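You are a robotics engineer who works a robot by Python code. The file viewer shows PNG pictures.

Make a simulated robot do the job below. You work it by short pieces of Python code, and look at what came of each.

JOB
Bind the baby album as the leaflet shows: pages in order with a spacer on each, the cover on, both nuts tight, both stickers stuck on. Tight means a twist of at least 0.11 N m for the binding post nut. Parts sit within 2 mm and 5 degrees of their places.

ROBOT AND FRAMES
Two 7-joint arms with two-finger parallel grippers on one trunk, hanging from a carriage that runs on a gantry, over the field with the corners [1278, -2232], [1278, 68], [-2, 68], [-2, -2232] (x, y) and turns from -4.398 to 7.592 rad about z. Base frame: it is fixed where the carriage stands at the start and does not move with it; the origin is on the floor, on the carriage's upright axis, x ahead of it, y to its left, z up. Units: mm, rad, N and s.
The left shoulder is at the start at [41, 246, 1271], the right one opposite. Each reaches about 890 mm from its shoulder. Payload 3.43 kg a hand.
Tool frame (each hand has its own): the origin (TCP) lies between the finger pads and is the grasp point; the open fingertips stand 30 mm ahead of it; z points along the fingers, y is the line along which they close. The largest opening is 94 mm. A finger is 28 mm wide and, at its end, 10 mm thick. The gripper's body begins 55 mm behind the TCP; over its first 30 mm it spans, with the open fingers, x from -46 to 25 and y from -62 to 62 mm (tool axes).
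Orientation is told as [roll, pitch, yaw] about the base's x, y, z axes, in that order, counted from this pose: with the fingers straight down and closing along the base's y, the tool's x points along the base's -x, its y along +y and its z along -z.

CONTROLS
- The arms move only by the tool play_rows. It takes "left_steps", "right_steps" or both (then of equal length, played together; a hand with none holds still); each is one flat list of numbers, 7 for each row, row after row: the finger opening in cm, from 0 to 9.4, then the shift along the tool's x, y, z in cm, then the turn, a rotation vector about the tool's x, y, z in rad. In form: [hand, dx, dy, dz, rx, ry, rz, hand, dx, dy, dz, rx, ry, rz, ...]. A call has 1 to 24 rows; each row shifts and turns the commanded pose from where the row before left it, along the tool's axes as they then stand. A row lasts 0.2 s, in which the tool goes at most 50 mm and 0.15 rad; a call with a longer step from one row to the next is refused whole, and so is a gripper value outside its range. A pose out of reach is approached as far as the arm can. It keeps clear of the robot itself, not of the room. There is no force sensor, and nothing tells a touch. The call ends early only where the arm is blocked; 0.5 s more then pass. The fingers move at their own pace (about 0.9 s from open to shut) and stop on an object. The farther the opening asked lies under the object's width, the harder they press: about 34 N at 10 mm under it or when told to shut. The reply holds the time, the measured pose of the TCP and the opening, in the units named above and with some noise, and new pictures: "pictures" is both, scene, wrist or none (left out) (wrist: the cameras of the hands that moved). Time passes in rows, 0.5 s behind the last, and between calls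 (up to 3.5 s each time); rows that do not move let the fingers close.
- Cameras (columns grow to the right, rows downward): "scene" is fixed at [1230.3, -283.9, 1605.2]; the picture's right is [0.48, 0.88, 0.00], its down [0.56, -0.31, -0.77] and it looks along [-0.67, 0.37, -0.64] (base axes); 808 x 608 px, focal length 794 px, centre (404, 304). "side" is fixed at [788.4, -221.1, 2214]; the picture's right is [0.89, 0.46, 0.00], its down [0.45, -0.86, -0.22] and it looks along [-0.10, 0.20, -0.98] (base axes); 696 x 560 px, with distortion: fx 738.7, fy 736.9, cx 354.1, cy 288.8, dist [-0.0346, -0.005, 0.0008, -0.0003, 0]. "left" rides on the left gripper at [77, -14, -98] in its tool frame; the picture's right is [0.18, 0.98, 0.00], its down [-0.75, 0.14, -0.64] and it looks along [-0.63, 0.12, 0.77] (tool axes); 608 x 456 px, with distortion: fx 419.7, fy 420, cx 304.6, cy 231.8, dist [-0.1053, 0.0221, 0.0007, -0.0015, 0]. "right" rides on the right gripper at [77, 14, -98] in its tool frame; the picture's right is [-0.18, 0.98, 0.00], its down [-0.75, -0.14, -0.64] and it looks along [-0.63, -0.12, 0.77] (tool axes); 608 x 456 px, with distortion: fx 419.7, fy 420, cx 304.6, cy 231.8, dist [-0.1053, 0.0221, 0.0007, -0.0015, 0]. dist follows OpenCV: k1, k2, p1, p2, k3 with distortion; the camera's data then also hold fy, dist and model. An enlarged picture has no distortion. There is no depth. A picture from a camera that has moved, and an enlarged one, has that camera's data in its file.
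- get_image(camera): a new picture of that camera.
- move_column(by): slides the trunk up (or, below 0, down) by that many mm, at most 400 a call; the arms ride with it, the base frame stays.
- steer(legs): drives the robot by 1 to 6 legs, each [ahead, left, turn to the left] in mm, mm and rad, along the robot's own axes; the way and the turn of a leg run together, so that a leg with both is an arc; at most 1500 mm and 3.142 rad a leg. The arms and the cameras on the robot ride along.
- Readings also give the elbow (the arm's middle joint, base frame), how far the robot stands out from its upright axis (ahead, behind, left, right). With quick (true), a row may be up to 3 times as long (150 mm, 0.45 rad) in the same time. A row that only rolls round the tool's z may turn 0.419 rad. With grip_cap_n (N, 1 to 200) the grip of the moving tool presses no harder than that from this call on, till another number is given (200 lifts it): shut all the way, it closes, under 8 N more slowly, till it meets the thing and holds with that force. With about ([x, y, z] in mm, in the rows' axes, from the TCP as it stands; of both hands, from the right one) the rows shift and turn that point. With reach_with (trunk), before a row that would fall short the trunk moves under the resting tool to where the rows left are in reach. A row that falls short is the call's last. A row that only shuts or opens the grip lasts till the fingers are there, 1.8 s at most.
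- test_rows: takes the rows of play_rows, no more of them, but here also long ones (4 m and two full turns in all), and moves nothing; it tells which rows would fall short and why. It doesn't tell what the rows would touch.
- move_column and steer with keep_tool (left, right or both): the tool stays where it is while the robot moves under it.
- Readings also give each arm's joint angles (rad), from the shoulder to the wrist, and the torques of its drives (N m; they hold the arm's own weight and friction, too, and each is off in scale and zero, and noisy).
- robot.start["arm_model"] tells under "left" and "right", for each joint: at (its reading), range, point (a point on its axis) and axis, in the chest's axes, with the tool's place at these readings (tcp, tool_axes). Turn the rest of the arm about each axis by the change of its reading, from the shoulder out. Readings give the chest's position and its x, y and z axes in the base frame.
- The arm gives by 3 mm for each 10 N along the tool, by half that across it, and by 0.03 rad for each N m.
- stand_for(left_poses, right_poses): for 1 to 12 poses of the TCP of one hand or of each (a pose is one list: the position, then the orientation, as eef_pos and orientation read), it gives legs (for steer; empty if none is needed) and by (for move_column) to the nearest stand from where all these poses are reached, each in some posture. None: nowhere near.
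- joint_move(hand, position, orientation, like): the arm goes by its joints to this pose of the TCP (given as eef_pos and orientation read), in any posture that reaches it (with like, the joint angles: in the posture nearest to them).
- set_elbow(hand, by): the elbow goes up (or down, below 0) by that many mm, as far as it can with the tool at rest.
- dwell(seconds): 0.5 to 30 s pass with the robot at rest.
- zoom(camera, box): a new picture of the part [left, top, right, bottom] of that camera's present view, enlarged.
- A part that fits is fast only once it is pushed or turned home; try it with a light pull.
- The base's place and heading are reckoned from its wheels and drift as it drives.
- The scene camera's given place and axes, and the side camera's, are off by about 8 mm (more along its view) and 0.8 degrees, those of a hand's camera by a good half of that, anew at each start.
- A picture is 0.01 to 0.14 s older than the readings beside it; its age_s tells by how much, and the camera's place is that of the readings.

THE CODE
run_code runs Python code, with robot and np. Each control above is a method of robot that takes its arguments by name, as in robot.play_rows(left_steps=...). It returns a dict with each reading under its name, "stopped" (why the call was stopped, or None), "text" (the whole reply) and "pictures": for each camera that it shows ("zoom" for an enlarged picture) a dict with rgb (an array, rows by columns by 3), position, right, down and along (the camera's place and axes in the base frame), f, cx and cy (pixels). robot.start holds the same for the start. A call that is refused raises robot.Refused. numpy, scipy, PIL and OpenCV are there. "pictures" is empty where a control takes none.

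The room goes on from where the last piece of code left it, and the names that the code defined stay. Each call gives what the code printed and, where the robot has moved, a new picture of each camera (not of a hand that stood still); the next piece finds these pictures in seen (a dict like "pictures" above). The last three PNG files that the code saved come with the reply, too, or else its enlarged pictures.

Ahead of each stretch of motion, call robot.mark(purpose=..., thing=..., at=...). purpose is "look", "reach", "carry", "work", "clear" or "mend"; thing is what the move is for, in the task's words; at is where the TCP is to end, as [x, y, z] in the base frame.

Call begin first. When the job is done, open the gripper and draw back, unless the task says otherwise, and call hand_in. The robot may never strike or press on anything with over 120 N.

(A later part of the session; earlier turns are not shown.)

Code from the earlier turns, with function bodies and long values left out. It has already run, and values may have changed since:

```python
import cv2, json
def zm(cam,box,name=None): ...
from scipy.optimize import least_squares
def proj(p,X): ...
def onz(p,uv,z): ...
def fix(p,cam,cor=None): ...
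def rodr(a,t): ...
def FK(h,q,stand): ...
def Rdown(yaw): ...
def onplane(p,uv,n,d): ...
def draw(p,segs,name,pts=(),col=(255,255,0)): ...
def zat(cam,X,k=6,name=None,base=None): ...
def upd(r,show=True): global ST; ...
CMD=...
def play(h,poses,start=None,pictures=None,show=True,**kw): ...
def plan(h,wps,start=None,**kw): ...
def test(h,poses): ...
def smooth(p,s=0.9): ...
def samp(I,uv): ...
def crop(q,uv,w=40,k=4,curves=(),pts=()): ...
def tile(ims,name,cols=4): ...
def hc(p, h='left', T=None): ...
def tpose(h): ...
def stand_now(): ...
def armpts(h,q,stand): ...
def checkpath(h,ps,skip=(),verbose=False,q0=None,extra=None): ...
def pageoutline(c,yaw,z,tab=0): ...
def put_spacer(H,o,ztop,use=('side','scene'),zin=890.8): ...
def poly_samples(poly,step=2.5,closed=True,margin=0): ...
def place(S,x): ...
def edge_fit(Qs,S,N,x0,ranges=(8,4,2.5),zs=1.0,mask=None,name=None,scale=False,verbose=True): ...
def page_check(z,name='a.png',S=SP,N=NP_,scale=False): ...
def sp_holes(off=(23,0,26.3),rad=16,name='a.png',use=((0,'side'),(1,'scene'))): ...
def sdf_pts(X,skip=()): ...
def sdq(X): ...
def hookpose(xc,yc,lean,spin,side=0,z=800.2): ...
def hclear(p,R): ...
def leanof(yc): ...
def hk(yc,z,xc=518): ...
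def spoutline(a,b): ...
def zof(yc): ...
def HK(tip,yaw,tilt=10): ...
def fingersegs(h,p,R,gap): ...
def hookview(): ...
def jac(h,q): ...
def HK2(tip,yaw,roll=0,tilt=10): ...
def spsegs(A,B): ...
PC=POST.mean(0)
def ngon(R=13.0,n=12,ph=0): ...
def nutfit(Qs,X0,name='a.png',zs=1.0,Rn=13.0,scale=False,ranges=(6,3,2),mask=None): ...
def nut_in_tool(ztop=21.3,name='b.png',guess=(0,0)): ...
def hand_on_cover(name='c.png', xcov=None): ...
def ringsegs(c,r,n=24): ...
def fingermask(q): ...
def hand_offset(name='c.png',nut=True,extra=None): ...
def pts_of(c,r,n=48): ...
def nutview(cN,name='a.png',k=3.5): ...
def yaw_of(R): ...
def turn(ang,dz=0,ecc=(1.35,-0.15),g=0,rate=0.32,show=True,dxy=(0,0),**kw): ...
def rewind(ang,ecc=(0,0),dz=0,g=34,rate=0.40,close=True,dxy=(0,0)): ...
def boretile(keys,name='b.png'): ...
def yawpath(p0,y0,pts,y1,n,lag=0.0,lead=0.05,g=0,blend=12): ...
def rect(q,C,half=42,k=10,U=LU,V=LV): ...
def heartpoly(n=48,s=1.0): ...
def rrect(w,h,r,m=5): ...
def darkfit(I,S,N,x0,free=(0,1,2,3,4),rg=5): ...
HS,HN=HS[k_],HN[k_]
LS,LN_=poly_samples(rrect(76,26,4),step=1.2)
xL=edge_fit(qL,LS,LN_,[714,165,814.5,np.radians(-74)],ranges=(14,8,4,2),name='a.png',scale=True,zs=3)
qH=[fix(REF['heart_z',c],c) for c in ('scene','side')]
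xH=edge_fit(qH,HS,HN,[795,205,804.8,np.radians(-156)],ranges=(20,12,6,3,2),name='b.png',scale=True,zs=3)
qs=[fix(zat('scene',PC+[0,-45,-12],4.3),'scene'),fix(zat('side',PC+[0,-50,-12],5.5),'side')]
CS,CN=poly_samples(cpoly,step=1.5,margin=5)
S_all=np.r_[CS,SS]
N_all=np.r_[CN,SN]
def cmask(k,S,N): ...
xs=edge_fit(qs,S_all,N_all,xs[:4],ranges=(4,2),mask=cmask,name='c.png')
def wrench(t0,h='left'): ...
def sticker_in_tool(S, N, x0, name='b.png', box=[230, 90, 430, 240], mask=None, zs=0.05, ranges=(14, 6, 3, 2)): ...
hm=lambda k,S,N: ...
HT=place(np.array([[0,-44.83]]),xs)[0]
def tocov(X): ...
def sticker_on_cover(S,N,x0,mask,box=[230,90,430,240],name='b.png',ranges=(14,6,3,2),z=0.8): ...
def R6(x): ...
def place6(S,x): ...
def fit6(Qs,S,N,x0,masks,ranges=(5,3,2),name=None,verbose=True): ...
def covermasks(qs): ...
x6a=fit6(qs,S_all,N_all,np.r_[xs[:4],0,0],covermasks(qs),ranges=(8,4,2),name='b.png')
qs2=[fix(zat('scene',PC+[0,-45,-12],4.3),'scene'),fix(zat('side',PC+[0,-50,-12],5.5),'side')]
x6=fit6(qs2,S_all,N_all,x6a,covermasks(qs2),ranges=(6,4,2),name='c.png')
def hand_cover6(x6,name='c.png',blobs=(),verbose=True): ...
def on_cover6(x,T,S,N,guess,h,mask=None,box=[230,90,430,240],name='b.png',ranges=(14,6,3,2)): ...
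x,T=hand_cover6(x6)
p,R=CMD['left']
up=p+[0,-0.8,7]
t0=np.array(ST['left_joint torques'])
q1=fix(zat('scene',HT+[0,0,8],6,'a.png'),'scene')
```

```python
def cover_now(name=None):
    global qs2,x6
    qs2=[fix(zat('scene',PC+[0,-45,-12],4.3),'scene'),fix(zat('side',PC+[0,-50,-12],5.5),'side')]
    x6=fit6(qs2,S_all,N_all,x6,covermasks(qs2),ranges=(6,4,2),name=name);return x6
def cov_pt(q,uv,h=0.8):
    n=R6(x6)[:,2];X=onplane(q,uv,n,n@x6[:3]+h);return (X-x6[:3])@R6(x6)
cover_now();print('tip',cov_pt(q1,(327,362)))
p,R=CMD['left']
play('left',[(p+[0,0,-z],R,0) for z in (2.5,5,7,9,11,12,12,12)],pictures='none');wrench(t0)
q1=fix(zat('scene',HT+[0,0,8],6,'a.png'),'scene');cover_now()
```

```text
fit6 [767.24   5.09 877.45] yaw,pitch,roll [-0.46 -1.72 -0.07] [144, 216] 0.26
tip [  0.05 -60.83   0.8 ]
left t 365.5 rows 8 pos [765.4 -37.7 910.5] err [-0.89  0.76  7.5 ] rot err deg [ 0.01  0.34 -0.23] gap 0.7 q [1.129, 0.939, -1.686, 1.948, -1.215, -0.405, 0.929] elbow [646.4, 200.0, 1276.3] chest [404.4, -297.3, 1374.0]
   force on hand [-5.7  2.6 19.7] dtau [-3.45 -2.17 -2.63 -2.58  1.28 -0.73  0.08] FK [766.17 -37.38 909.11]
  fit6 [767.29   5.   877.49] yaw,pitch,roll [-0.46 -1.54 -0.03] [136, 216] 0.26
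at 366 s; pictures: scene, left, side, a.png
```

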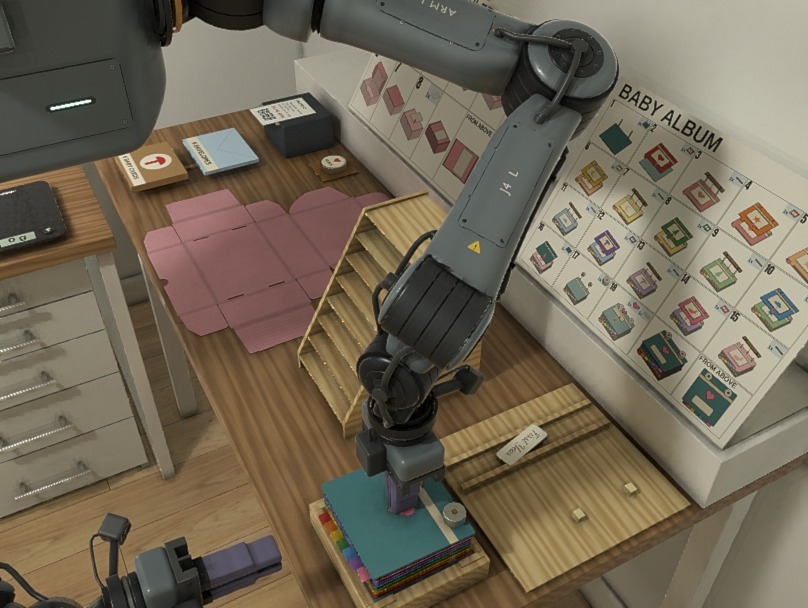

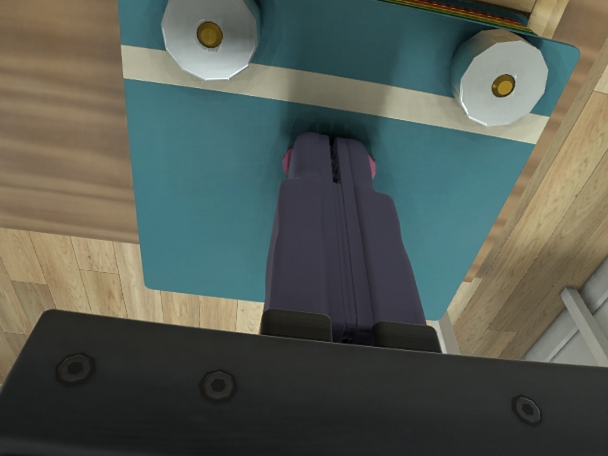

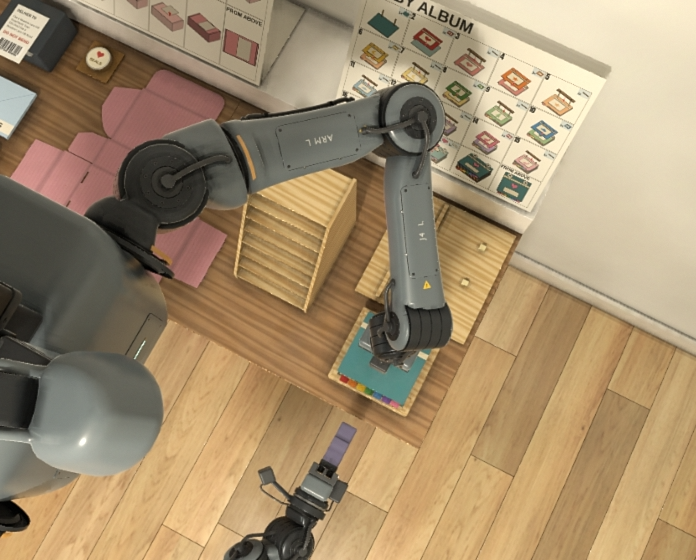

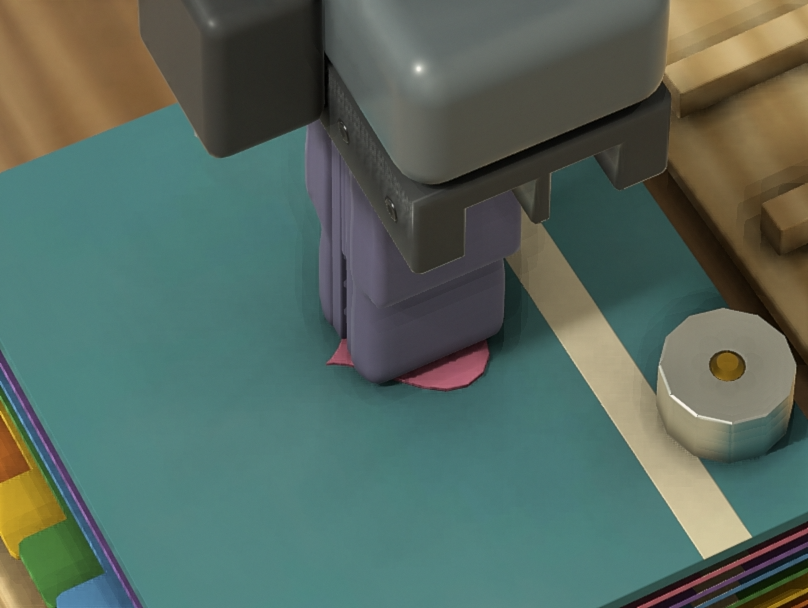

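```python
tip0=cov_pt(q1,(327,363));print('tip under press',tip0)
p,R=CMD['left']
play('left',[(p+d,R,0) for d in ([0,0,3],[0,0,5.2],[0,-0.8,5.3],[0,-1.6,5.3],[0,-2.2,5.3])],pictures='none');wrench(t0)
q1=fix(zat('scene',HT+[0,0,8],6,'a.png'),'scene');cover_now()
RL=Rdown(xL[3]);gL=np.r_[xL[:2],813.4+30];print(np.degrees(xL[3]),RL[:,1])
p,R=CMD['left']
ps=plan('left',[(p+[0,0,26],R,20,20),(np.array([760,50,935.]),R,34),(gL+[6,-18,45],RL,34),(gL+[0,0,8],RL,34,16)],v=42,blend=18)
ps=[(a,b,0 if i<1 else 34) for i,(a,b,g) in enumerate(ps)]
print(test('left',ps));checkpath('left',ps[1:]+[(gL,RL,34)],skip=['table','tray']);ps_n=ps
```

```text
tip under press [  0.1  -60.78   0.8 ]
left t 366.7 rows 5 pos [765.5 -38.  911. ] err [-0.79  2.66  2.7 ] rot err deg [ 0.18  0.28 -0.23] gap 0.6 q [1.141, 0.935, -1.707, 1.946, -1.204, -0.408, 0.934] elbow [649.0, 198.9, 1278.3] chest [404.6, -298.0, 1376.3]
   force on hand [-1.1  4.7  6.5] dtau [-1.68 -2.46 -0.34  0.63  1.12  0.26  0.05] FK [766.75 -37.82 909.74]
  fit6 [767.27   4.98 877.48] yaw,pitch,roll [-0.46 -1.61 -0.02] [137, 215] 0.25
-75.22366982769198 [0.97 0.26 0.  ]
every row is in reach
margin 0.22 q end [ 0.98  1.32 -1.79  1.73 -0.8  -0.25  0.59] {'tips': (13.5, 'nutB', 1), 'fingers': (42.1, 'nutB', 0), 'body': (74.2, 'wallR5', 9), 'flange': (87.8, 'wallR8', 9), 'camera': (71.5, 'ledge', 10), 'bracket': (94.0, 'ledge', 10), 'j6': (80.4, 'wallR13', 9), 'j5': (104.7, 'wallR13', 10), 'fore': (100.3, 'wallR13', 10), 'elbow': (165.0, 'wall', 6)}
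at 367 s; pictures: scene, side, a.png
```

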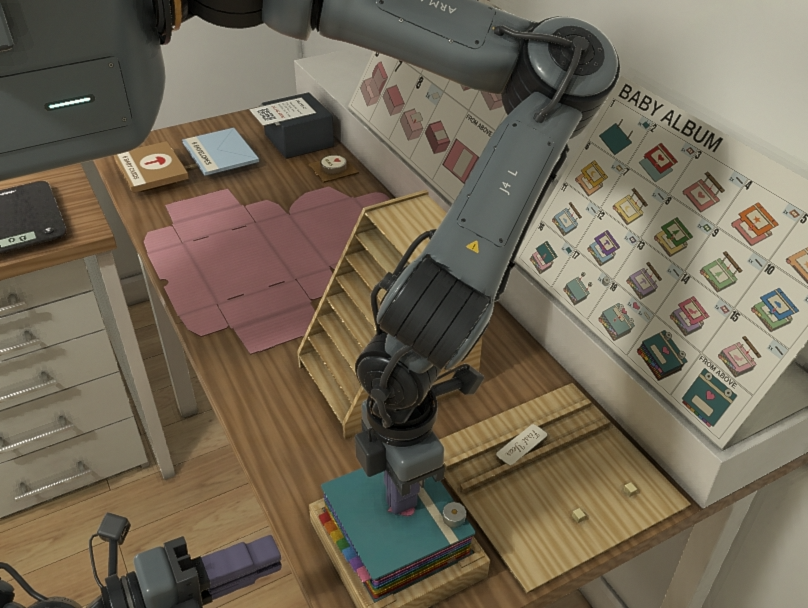

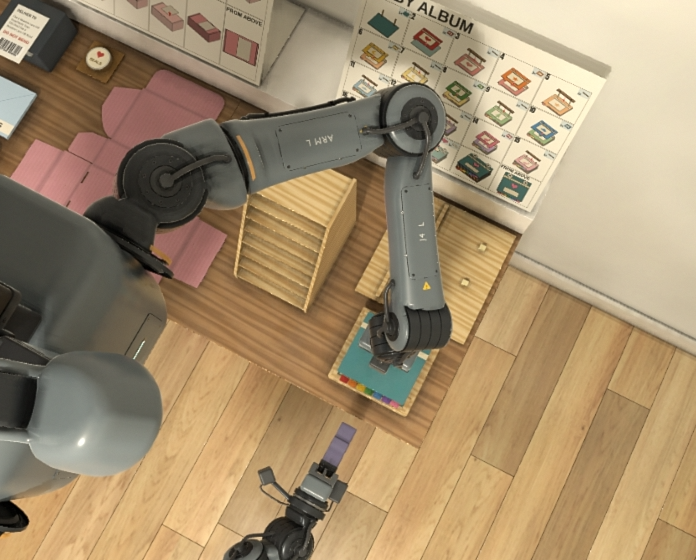

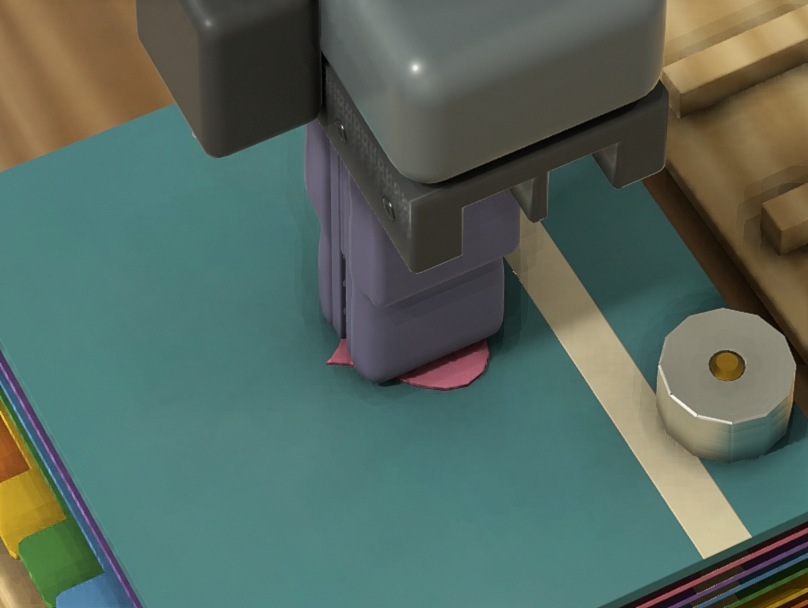

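```python
robot.mark(purpose='reach',thing='label sticker',at=[717,166,843])
p,R=CMD['left']
ps=plan('left',[(p+[0,0,26],R,20,20),(np.array([760,50,935.]),R,34),(gL+[6,-18,45],RL,34),(gL+[0,0,8],RL,34,16)],v=42,blend=18,start=(p+[0,0,3.5],R))
ps=[(p+[0,0,z],R,0) for z in (1,2.2,3.5)]+[(a,b,0 if i<1 else 34) for i,(a,b,g) in enumerate(ps)]
play('left',ps,pictures='none');print('FK',FK('left',np.array(ST['left_joint angles']),stand_now())[0])
cover_now()
def sticker_fixed(S,N,guess,name='a.png',ranges=(10,5,3,2)):
    C=place6(np.array([guess[:2]],float),x6)[0];Q=[fix(zat(c,C,6),c) for c in ('scene','side')];Rc=R6(x6)
    Qc=[]
    for q in Q:
        q=dict(q);q['position']=Rc.T@(np.array(q['position'])-x6[:3])
        for k in ('right','down','along'): q[k]=Rc.T@np.array(q[k])
        Qc.append(q)
    return edge_fit(Qc,S,N,[guess[0],guess[1],0.8,0],ranges=ranges,name=name,zs=2)
sticker_fixed(HS,HN,(0,-44))
T=tpose('left');qh=hc(zm('left',[170,20,490,260]),'left',T)
lm=lambda k,S,N:(S[:,0]<0)|(np.abs(S[:,1])<11)
xLh=edge_fit([qh],LS,LN_,xL[:4],ranges=(14,8,4,2),zs=0.05,name='b.png');print('hand cam - fixed',(xLh[:3]-xL[:3])@RL,np.degrees(xLh[3]-xL[3]))
q1=fix(zat('scene',gL-[0,0,20],6),'scene');draw(q1,fingersegs('left',T[0],T[1],ST['left_finger_gap']),'c.png')
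```

```text
left t 369.9 rows 14 pos [718.  166.3 850.9] err [ 0.79  0.02 -0.5 ] rot err deg [-0.24  0.23 -0.24] gap 33.7 q [0.942, 1.339, -1.717, 1.745, -0.836, -0.25, 0.578] elbow [530.9, 268.3, 1308.4] chest [403.3, -299.0, 1375.5]
FK [716.42 167.01 850.72]
  fit6 [767.23   4.93 877.46] yaw,pitch,roll [-0.44 -1.76 -0.11] [233, 309] 0.25
  fit [  0.03 -44.14   0.99] yaw -0.03 scale [1.0, 1.0] n [90, 90] med res 0.25
  fit [717.71 165.55 814.06] yaw -75.01 scale [1.0, 1.0] n [148] med res 0.05
hand cam - fixed [-0.83  0.3   0.16] 0.21269954071870736
at 370 s; pictures: scene, left, side, a.png, b.png, c.png
```

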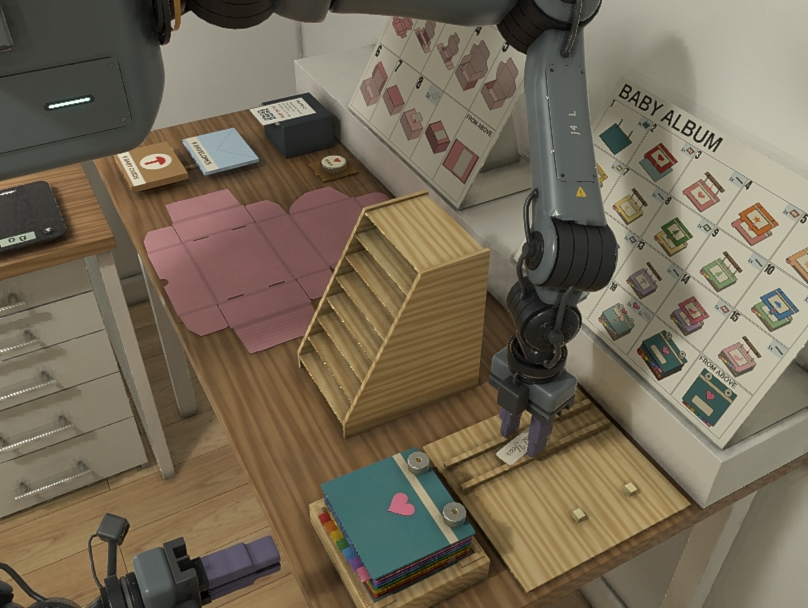

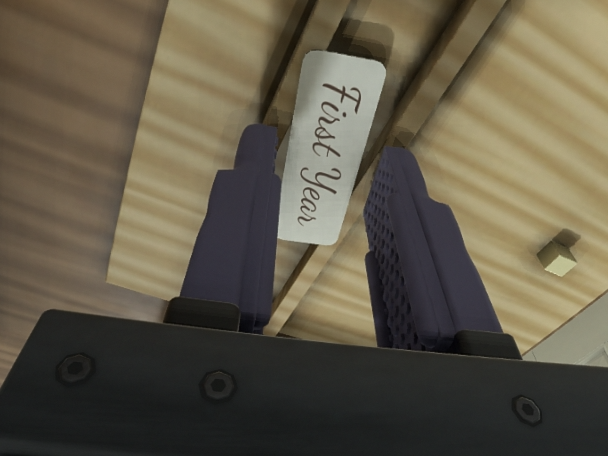

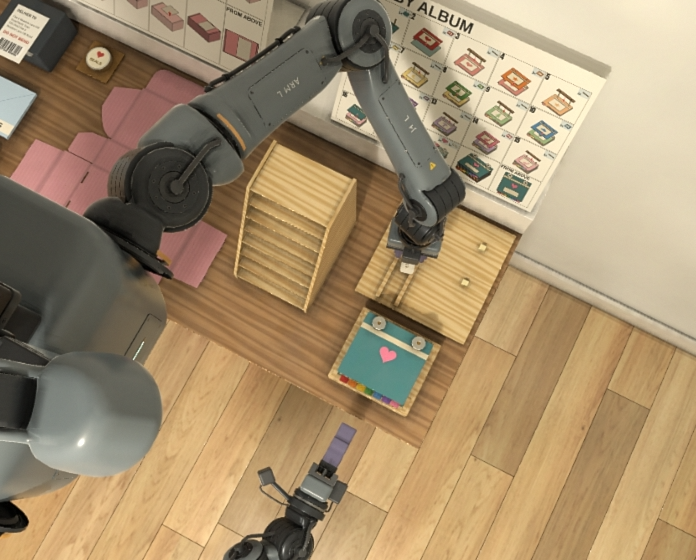

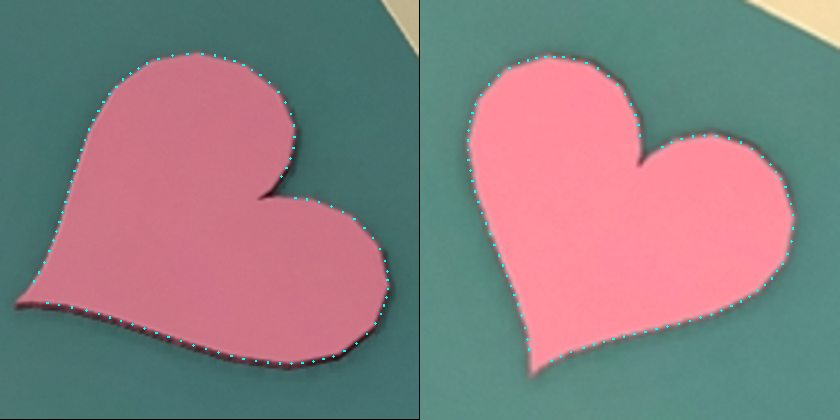

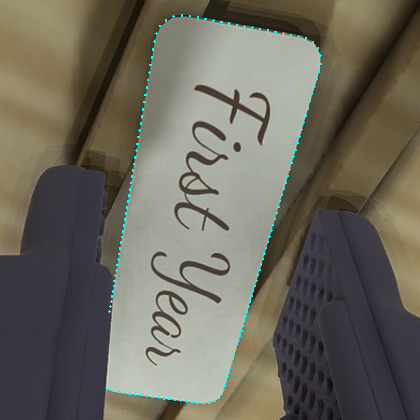

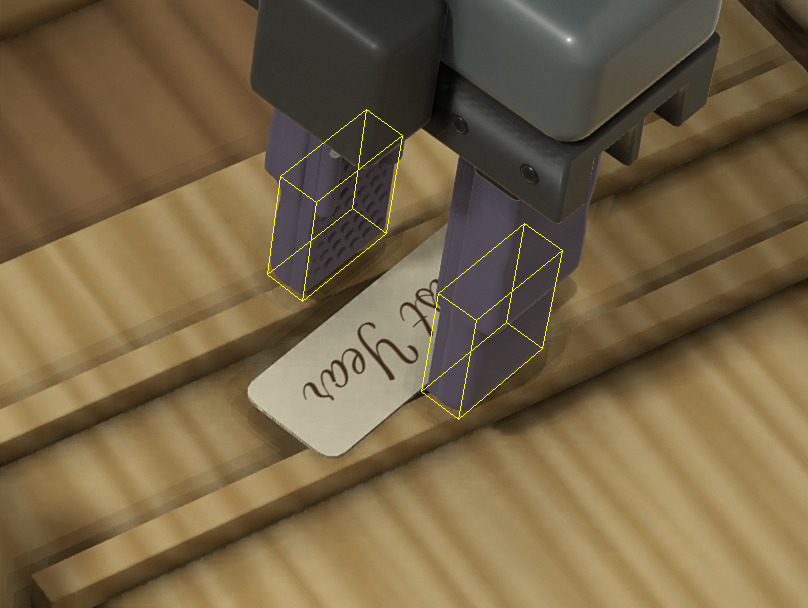

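```python
t0=np.array(ST['left_joint torques']);p,R=CMD['left']
gq=gL+RL[:,1]*0.2+[0,0,-1.3]
play('left',[(p+(gq-p)*u,RL,34) for u in (0.25,0.55,0.78,0.92,1)],pictures='none');F=wrench(t0)
Rf=np.diag([1.,-1,-1])
xl0=sticker_in_tool(LS,LN_,[0,0,-29.2,np.pi],box=[170,20,490,280],mask=lambda k,S,N:(S[:,0]<-8)|(np.abs(S[:,1])<11))
zat('scene',gL-[0,0,22],6,'a.png')
```

```text
left t 371.0 rows 5 pos [718.5 166.  844.8] err [ 1.1  -0.33  2.7 ] rot err deg [-0.21 -0.11 -0.41] gap 33.6 q [0.93, 1.323, -1.721, 1.724, -0.817, -0.251, 0.572] elbow [532.9, 269.8, 1304.5] chest [403.4, -298.8, 1375.7]
   force on hand [ 0.1 -2.1  4. ] dtau [-1.36  0.88 -1.01 -0.8  -0.08 -0.45  0.01] FK [717.73 167.12 843.32]
  fit [ -0.02   1.15 -29.58] yaw 180.47 scale [1.0, 1.0] n [86] med res 0.04
at 371 s; pictures: scene, left, side, b.png, a.png
```

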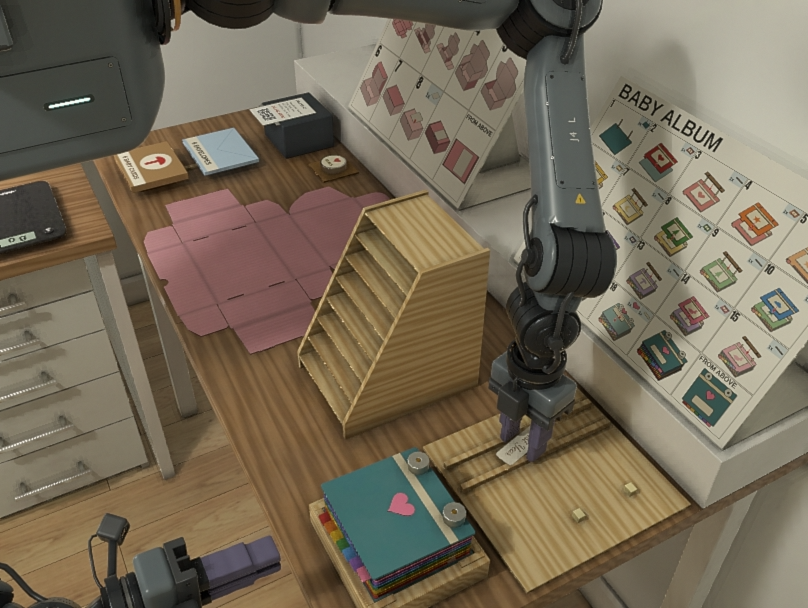

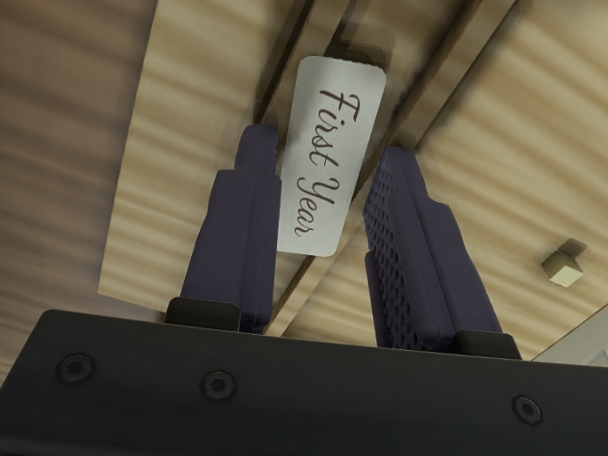

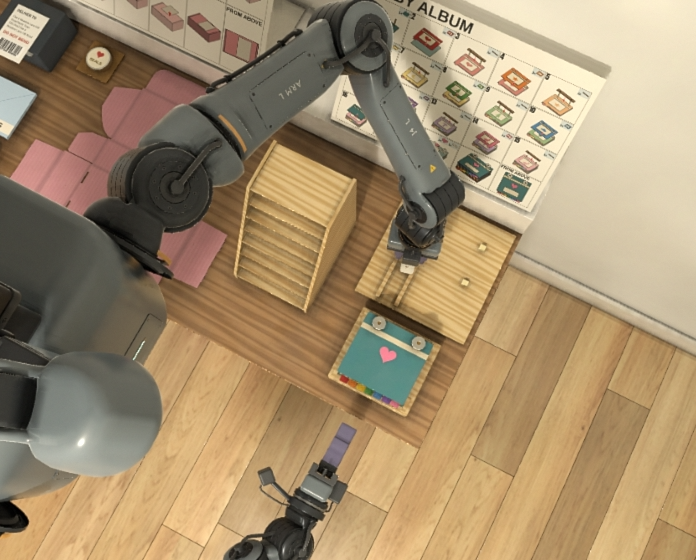

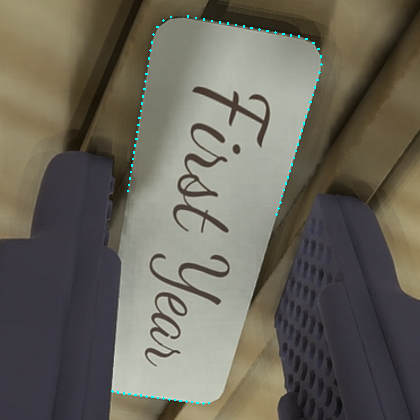

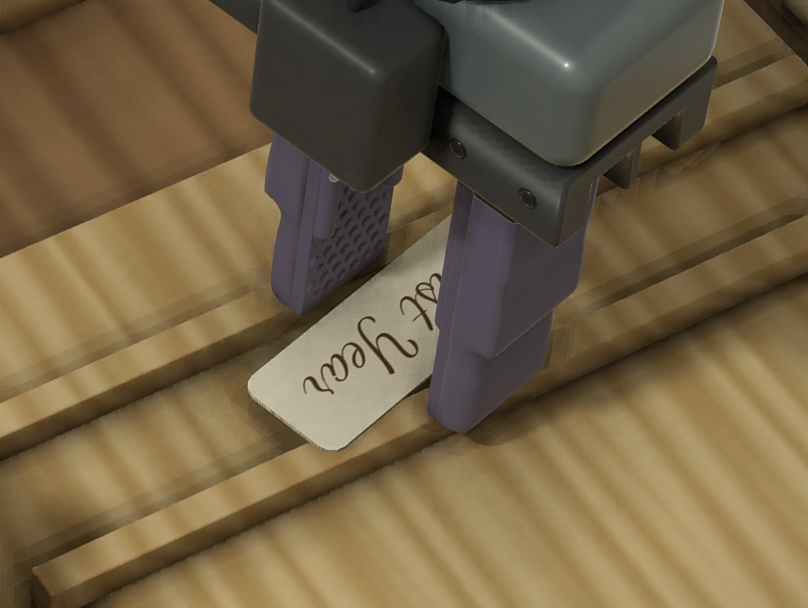

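```python
p,R=CMD['left'];p2=p-R[:,1]*0.8+[0,0,-0.7]
play('left',[(p2,R,34),(p2,R,20),(p2,R,20)],pictures='none',grip_cap_n=10);wrench(t0)
lmask=lambda k,S,N:(S[:,0]<-16)|(np.abs(S[:,1])<9)
xl1=sticker_in_tool(LS,LN_,[0,0,-29.4,np.pi],box=[170,20,490,280],mask=lmask)
zat('scene',gL-[0,0,22],6,'a.png')
```

```text
left t 372.5 rows 3 pos [718.1 166.  843.4] err [ 1.47 -0.12  2.  ] rot err deg [-0.07  0.04 -0.18] gap 25.9 q [0.927, 1.323, -1.721, 1.73, -0.817, -0.257, 0.574] elbow [532.9, 269.8, 1304.5] chest [403.4, -298.5, 1375.6]
   force on hand [-0.7 -0.4  6.6] dtau [-1.39 -0.54 -1.24 -0.37  0.26 -0.16  0.09] FK [715.95 165.77 842.79]
  fit [ -0.62  -0.03 -29.4 ] yaw 180.31 scale [1.0, 1.0] n [66] med res 0.24
at 373 s; pictures: scene, left, side, b.png, a.png
```

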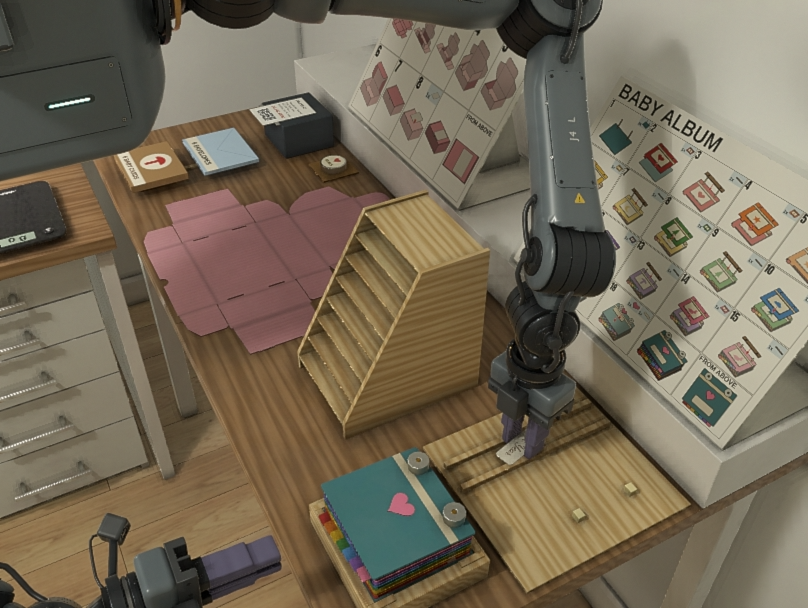

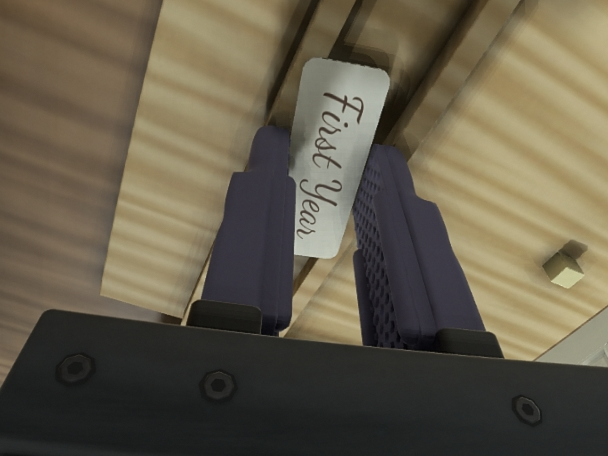

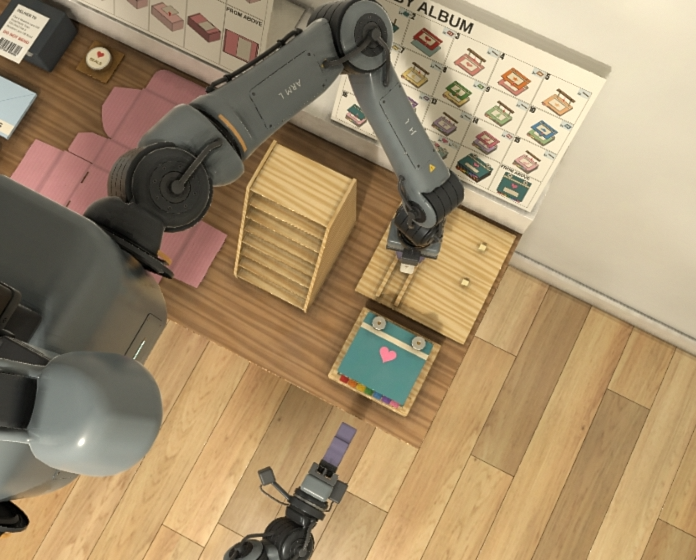

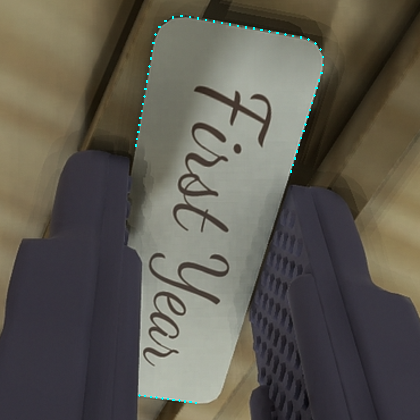

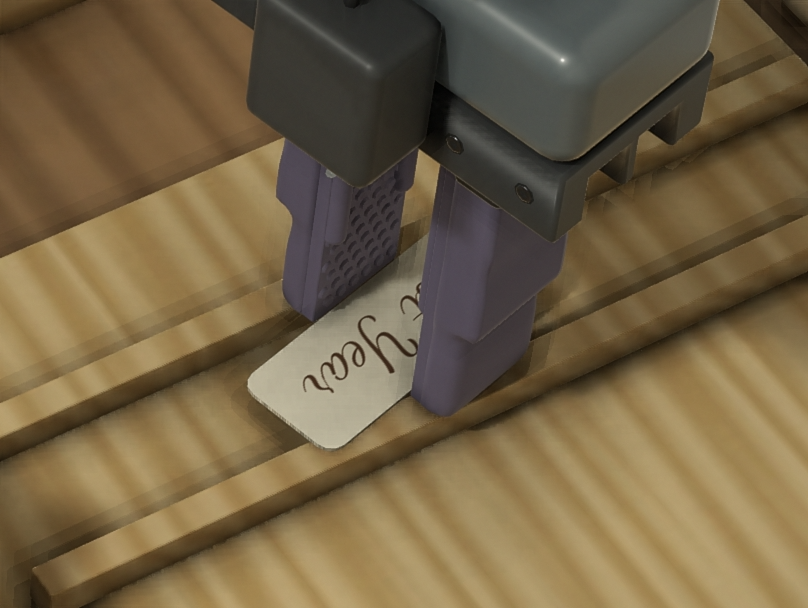

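```python
robot.mark(purpose='carry',thing='label sticker',at=[767,-79,910])
p,R=CMD['left']
play('left',[(p+[0,0,z],R,20) for z in (1.5,4,8,13,16)],pictures='none')
xl2=sticker_in_tool(LS,LN_,xl1[:4],box=[170,20,490,280],mask=lmask)
Rc=R6(x6);LT=place6(np.array([[0,-84.]]),x6)[0];RT=Rc@rodr([0,0,1],-xl2[3])@Rf
tL=LT+Rc[:,2]*(0.8+3.5)-RT@Rf@xl2[:3];print(LT,tL,np.degrees(yaw_of(RT)))
p,R=CMD['left']
ps=plan('left',[(p+[3,-8,40],rodr([0,0,1],0.1)@R,20,32),(np.array([745,75,934.]),Rdown(-0.8),20),(np.array([764,-30,936.]),Rdown(-0.25),20),(tL+[0,5,14],RT,20,26),(tL,RT,20,9)],v=40,w=0.13,blend=18)
print(len(ps),test('left',ps));checkpath('left',[(a,b,26) for a,b,g in ps],skip=['table','tray'],extra=np.array([[x,y,30] for x in(-38,0,38) for y in(-13,13)],float))
ok=abs(xl2[0]-xl1[0])<1.2 and abs(xl2[1]-xl1[1])<1 and 24<ST['left_finger_gap']<27;print(ok)
if ok:
    play('left',ps,pictures='none')
    xl3=sticker_in_tool(LS,LN_,xl2[:4],box=[170,20,490,280],mask=lmask)
    q1=fix(zat('scene',LT+[0,0,8],6,'a.png'),'scene')
```

```text
left t 374.0 rows 5 pos [717.7 166.3 857.3] err [ 1.07  0.18 -0.1 ] rot err deg [-0.07  0.04 -0.12] gap 25.9 q [0.944, 1.353, -1.703, 1.766, -0.852, -0.258, 0.585] elbow [528.9, 269.0, 1310.9] chest [403.2, -298.9, 1375.5]
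  fit [ -0.47   0.11 -29.39] yaw 180.07 scale [1.0, 1.0] n [66] med res 0.24
[766.58 -79.02 880.04] [766.06 -77.88 913.71] -0.5088026343408812
15 every row is in reach
margin 0.15 q end [ 1.03  0.86 -1.54  1.95 -1.29 -0.45  2.57] {'tips': (3.0, 'album', 14), 'fingers': (34.8, 'album', 14), 'body': (73.9, 'wallR5', 0), 'flange': (87.8, 'wallR9', 0), 'camera': (56.0, 'wallR13', 6), 'bracket': (80.8, 'wallR12', 3), 'j6': (81.0, 'wallR13', 0), 'j5': (117.1, 'wallR13', 0), 'fore': (112.4, 'wallR13', 0), 'elbow': (158.8, 'wallR13', 14), 'load': (3.3, 'album', 14)}
True
left t 377.2 rows 15 pos [767.3 -78.5 911.5] err [ 1.24 -0.62 -2.21] rot err deg [ 0.04 -0.06 -0.41] gap 25.9 q [1.066, 0.86, -1.6, 1.944, -1.262, -0.436, 2.573] elbow [656.5, 183.1, 1256.7] chest [403.2, -298.9, 1375.2]
  fit [ -0.71   0.05 -29.39] yaw 180.23 scale [1.0, 1.0] n [66] med res 0.01
at 377 s; pictures: scene, left, side, b.png, a.png
```

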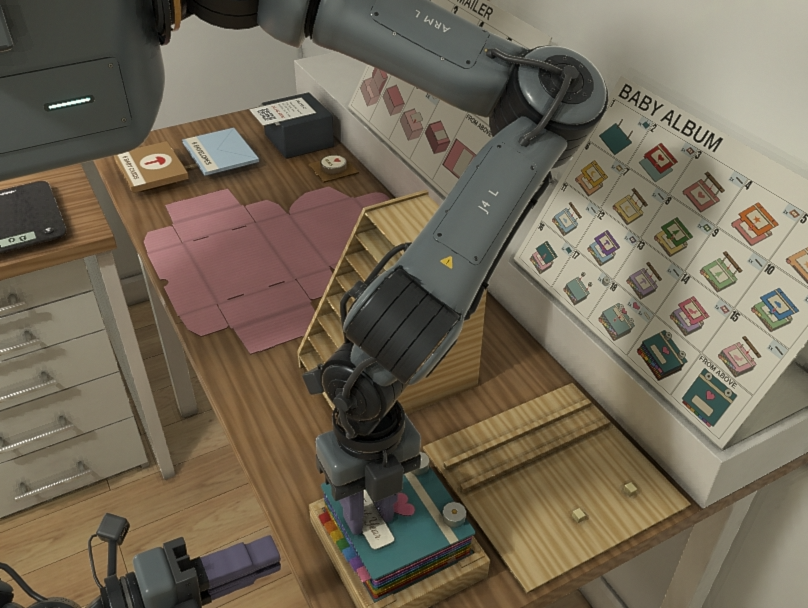

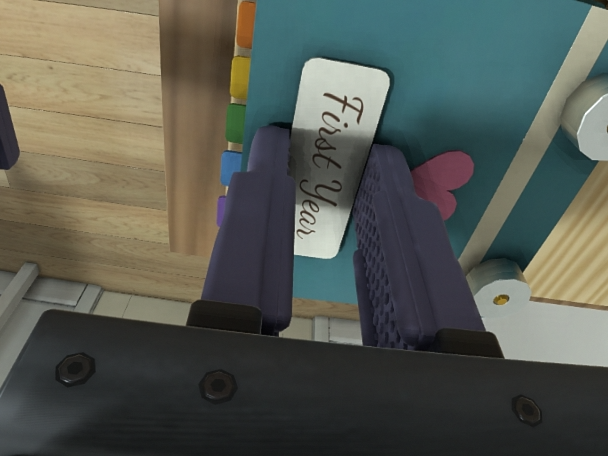

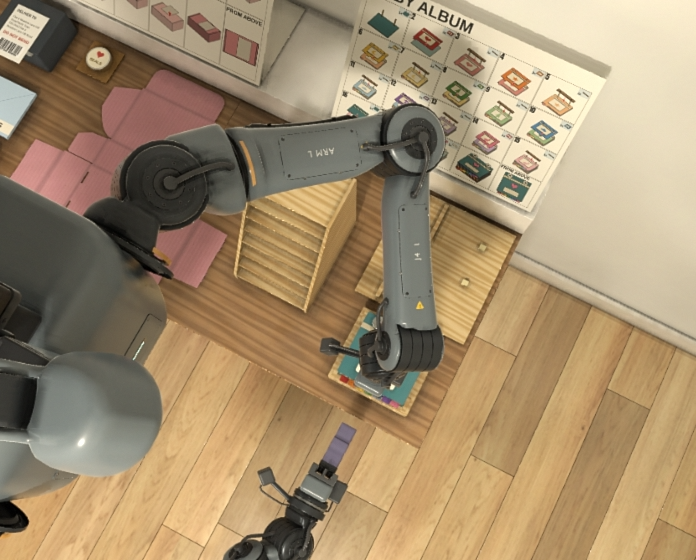

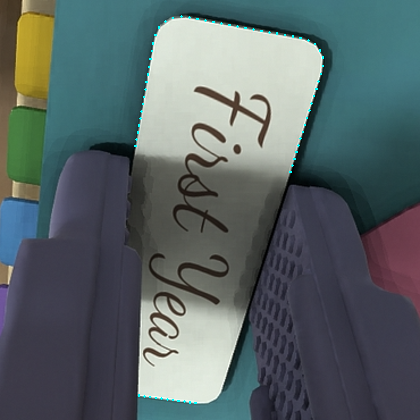

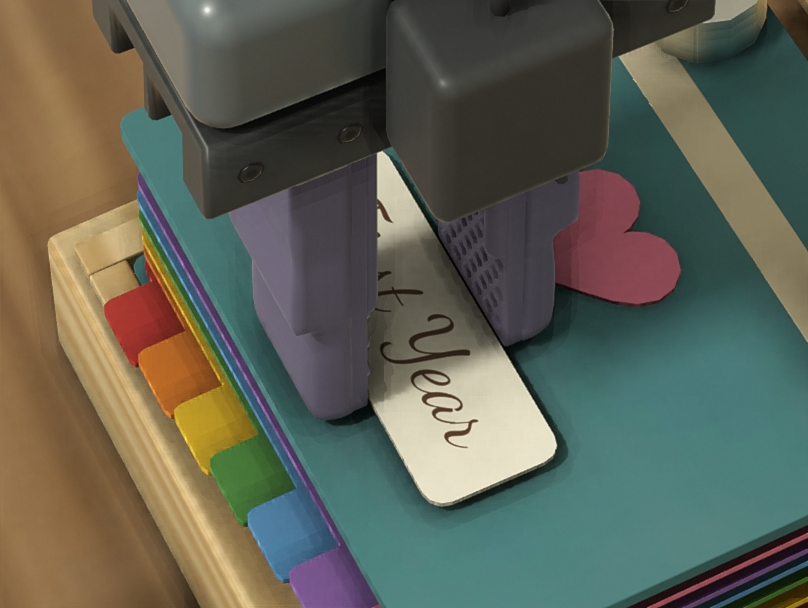

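```python
def incover(q,x):
    Rc=R6(x);q=dict(q);q['position']=Rc.T@(np.array(q['position'])-x[:3])
    for k in ('right','down','along'): q[k]=Rc.T@np.array(q[k])
    return q
def label_now(h0=2.5):
    T=tpose('left');blob=T[0]+np.array([[a,b,29.4] for a in(-41,41) for b in(-16,16)])@T[1].T
    xh,T=hand_cover6(x6,blobs=[blob]);Rc=R6(xh);Tc=(Rc.T@(T[0]-xh[:3]),Rc.T@T[1]);print('   TCP over cover',Tc[0])
    qh=hc(zm('left',[170,20,490,280]),'left',Tc);qsn=incover(fix(zat('scene',LT+[0,0,8],6),'scene'),x6)
    m=lambda k,S,N:((S[:,0]>17)&((S[:,1]>0)|(S[:,0]>20))) if k==0 else ((S[:,0]<-16)|(np.abs(S[:,1])<9))
    y=edge_fit([qsn,qh],LS,LN_,[0,-84,h0,0],ranges=(14,8,4,2),zs=3,mask=m,name='b.png')
    for k,q in enumerate((qsn,qh)): edge_fit([q],LS,LN_,y[:4],ranges=(4,2),zs=0.01,mask=lambda _,S,N:m(k,S,N))
    yh=edge_fit([qh],HS,HN,[0,-44.14,0.9,0],ranges=(8,4,2),zs=0.01,mask=lambda _,S,N:(S[:,1]>3)&(S[:,0]<9))
    return y
y=label_now()
```

```text
fit6 [767.79   4.81 877.22] yaw,pitch,roll [-0.31 -1.98 -0.1 ] [177] 0.06
   TCP over cover [ -0.6  -84.17  32.5 ]
  fit [  0.11 -84.02   3.18] yaw -0.18 scale [1.0, 1.0] n [48, 66] med res 0.26
  fit [  0.11 -83.8    3.18] yaw -0.6 scale [1.0, 1.0] n [48] med res 0.27
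  fit [  0.11 -84.15   3.18] yaw -0.46 scale [1.0, 1.0] n [66] med res 0.12
  fit [  0.35 -44.18   0.9 ] yaw 0.06 scale [1.0, 1.0] n [30] med res 0.25
at 377 s; pictures: c.png, b.png
```

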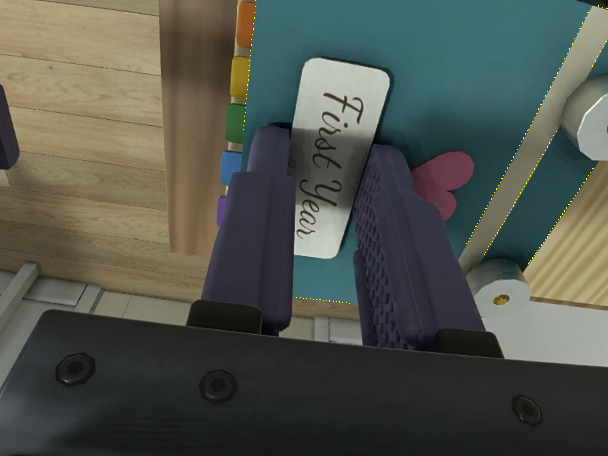

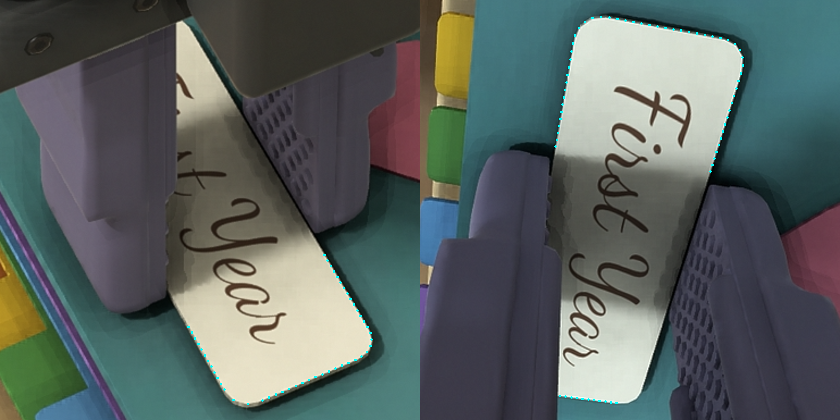

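```python
t0=np.array(ST['left_joint torques']);p,R=CMD['left'];n=R6(x6)[:,2];R2=rodr(n,np.radians(0.3))@R
play('left',[(p+np.array([0,0.1,0])-n*z,R2,20) for z in (0.8,1.8,2.5,2.9)],pictures='none');wrench(t0)
y=label_now(1.0)
q1=fix(zat('scene',LT+[0,0,8],6,'a.png'),'scene')
```

```text
left t 378.4 rows 4 pos [765.5 -78.6 911.8] err [-0.57 -0.73  0.98] rot err deg [-0.02 -0.01 -0.08] gap 25.9 q [1.061, 0.86, -1.6, 1.943, -1.258, -0.44, 2.576] elbow [660.5, 181.5, 1254.2] chest [403.2, -299.0, 1375.2]
   force on hand [-0.9 -1.   0.1] dtau [ 0.52  0.22  0.12 -0.94 -0.18 -0.19  0.01] FK [764.94 -78.63 909.71]
  fit6 [767.07   5.06 877.66] yaw,pitch,roll [-0.26 -2.05 -0.27] [176] 0.04
   TCP over cover [ -0.76 -84.45  30.64]
  fit [ -0.88 -84.49   2.18] yaw 0.15 scale [1.0, 1.0] n [51, 65] med res 0.27
  fit [ -0.92 -84.4    2.18] yaw -0.07 scale [1.0, 1.0] n [51] med res 0.25
  fit [ -0.86 -84.48   2.18] yaw 0.18 scale [1.0, 1.0] n [62] med res 0.41
  fit [  0.66 -44.23   0.9 ] yaw 0.08 scale [1.0, 1.0] n [30] med res 0.26
at 378 s; pictures: scene, side, c.png, b.png, a.png
```

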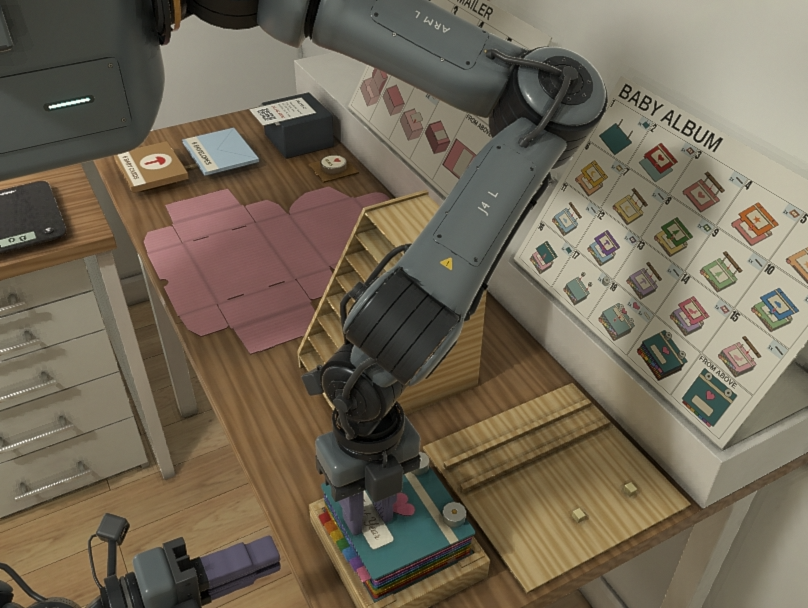

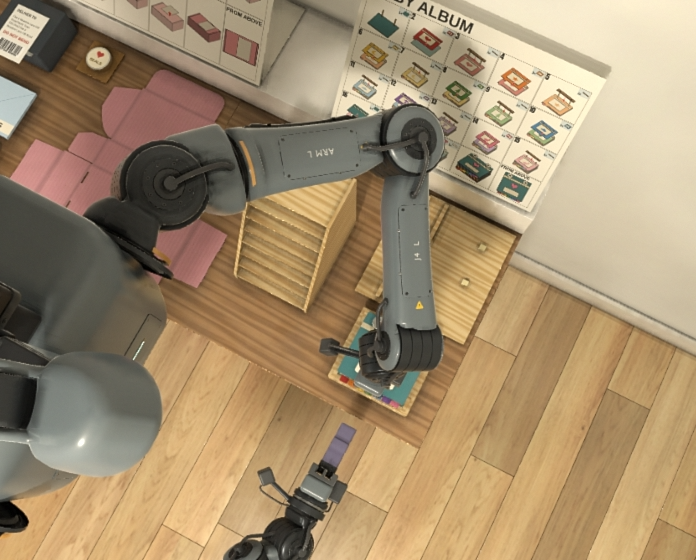

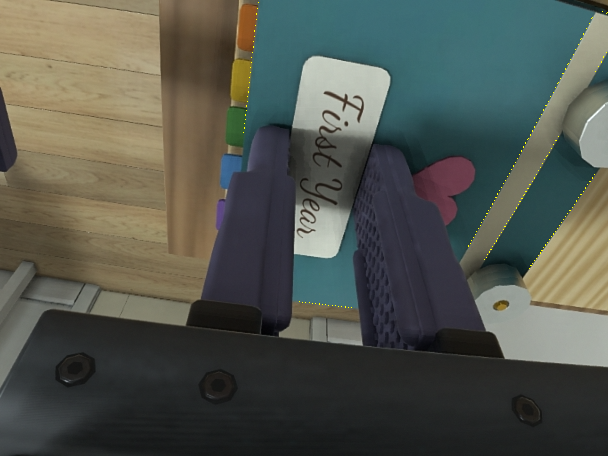

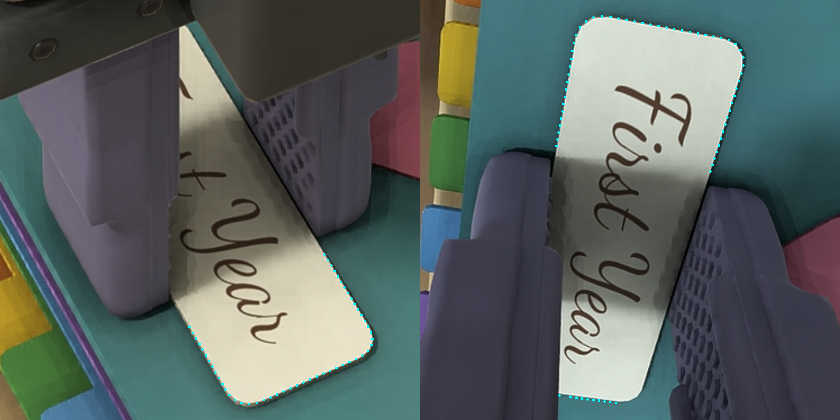

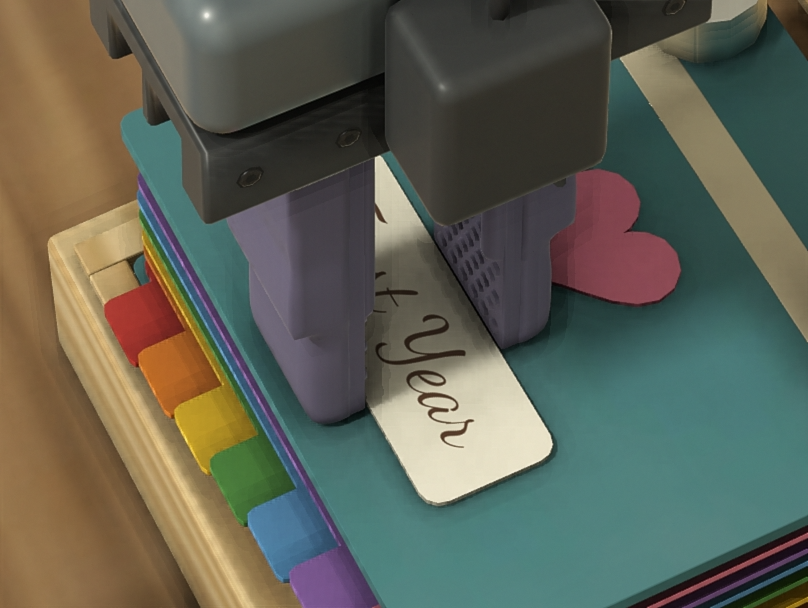

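```python
def label6():
    T=tpose('left');blob=T[0]+np.array([[a,b,29.4] for a in(-41,41) for b in(-16,16)])@T[1].T
    xh,T=hand_cover6(x6,blobs=[blob]);Rc=R6(xh);Tc=(Rc.T@(T[0]-xh[:3]),Rc.T@T[1]);print('   TCP over cover',Tc[0],'tool z',Tc[1][:,2]*57.3)
    qh=hc(zm('left',[170,20,490,280]),'left',Tc);qsn=incover(fix(zat('scene',LT+[0,0,8],6),'scene'),x6)
    m0=((LS[:,0]>17)&((LS[:,1]>0)|(LS[:,0]>20)))|((LS[:,1]>12)&(LS[:,0]<-18)&(LS[:,0]>-33));m1=(LS[:,0]<-16)|((LS[:,0]>16)&(LS[:,1]>0))|((LS[:,0]>37)&(LS[:,1]>-5))
    return fit6([qsn,qh],LS,LN_,[-0.5,-84.3,1.5,0,0,0],[m0,m1],ranges=(10,6,3,2),name='b.png')
y=label6()
print(place6(np.array([[-38,0],[38,0],[0,-13],[0,13.]]),y))
z=zm('left',[270,40,410,145],'a.png');z=zm('left',[260,200,380,290],'c.png')
```

```text
fit6 [767.04   5.04 877.67] yaw,pitch,roll [-0.28 -2.07 -0.29] [176] 0.18
   TCP over cover [ -0.69 -84.44  30.61] tool z [ -0.18   0.3  -57.3 ]
  fit6 [ -1.03 -84.52   2.39] yaw,pitch,roll [ 0.19 -0.68  0.73] [63, 86] 0.29
[[-39.03 -84.64   2.88]
 [ 36.96 -84.4    1.91]
 [ -0.99 -97.52   2.55]
 [ -1.08 -71.52   2.24]]
at 378 s; pictures: b.png, a.png, c.png
```

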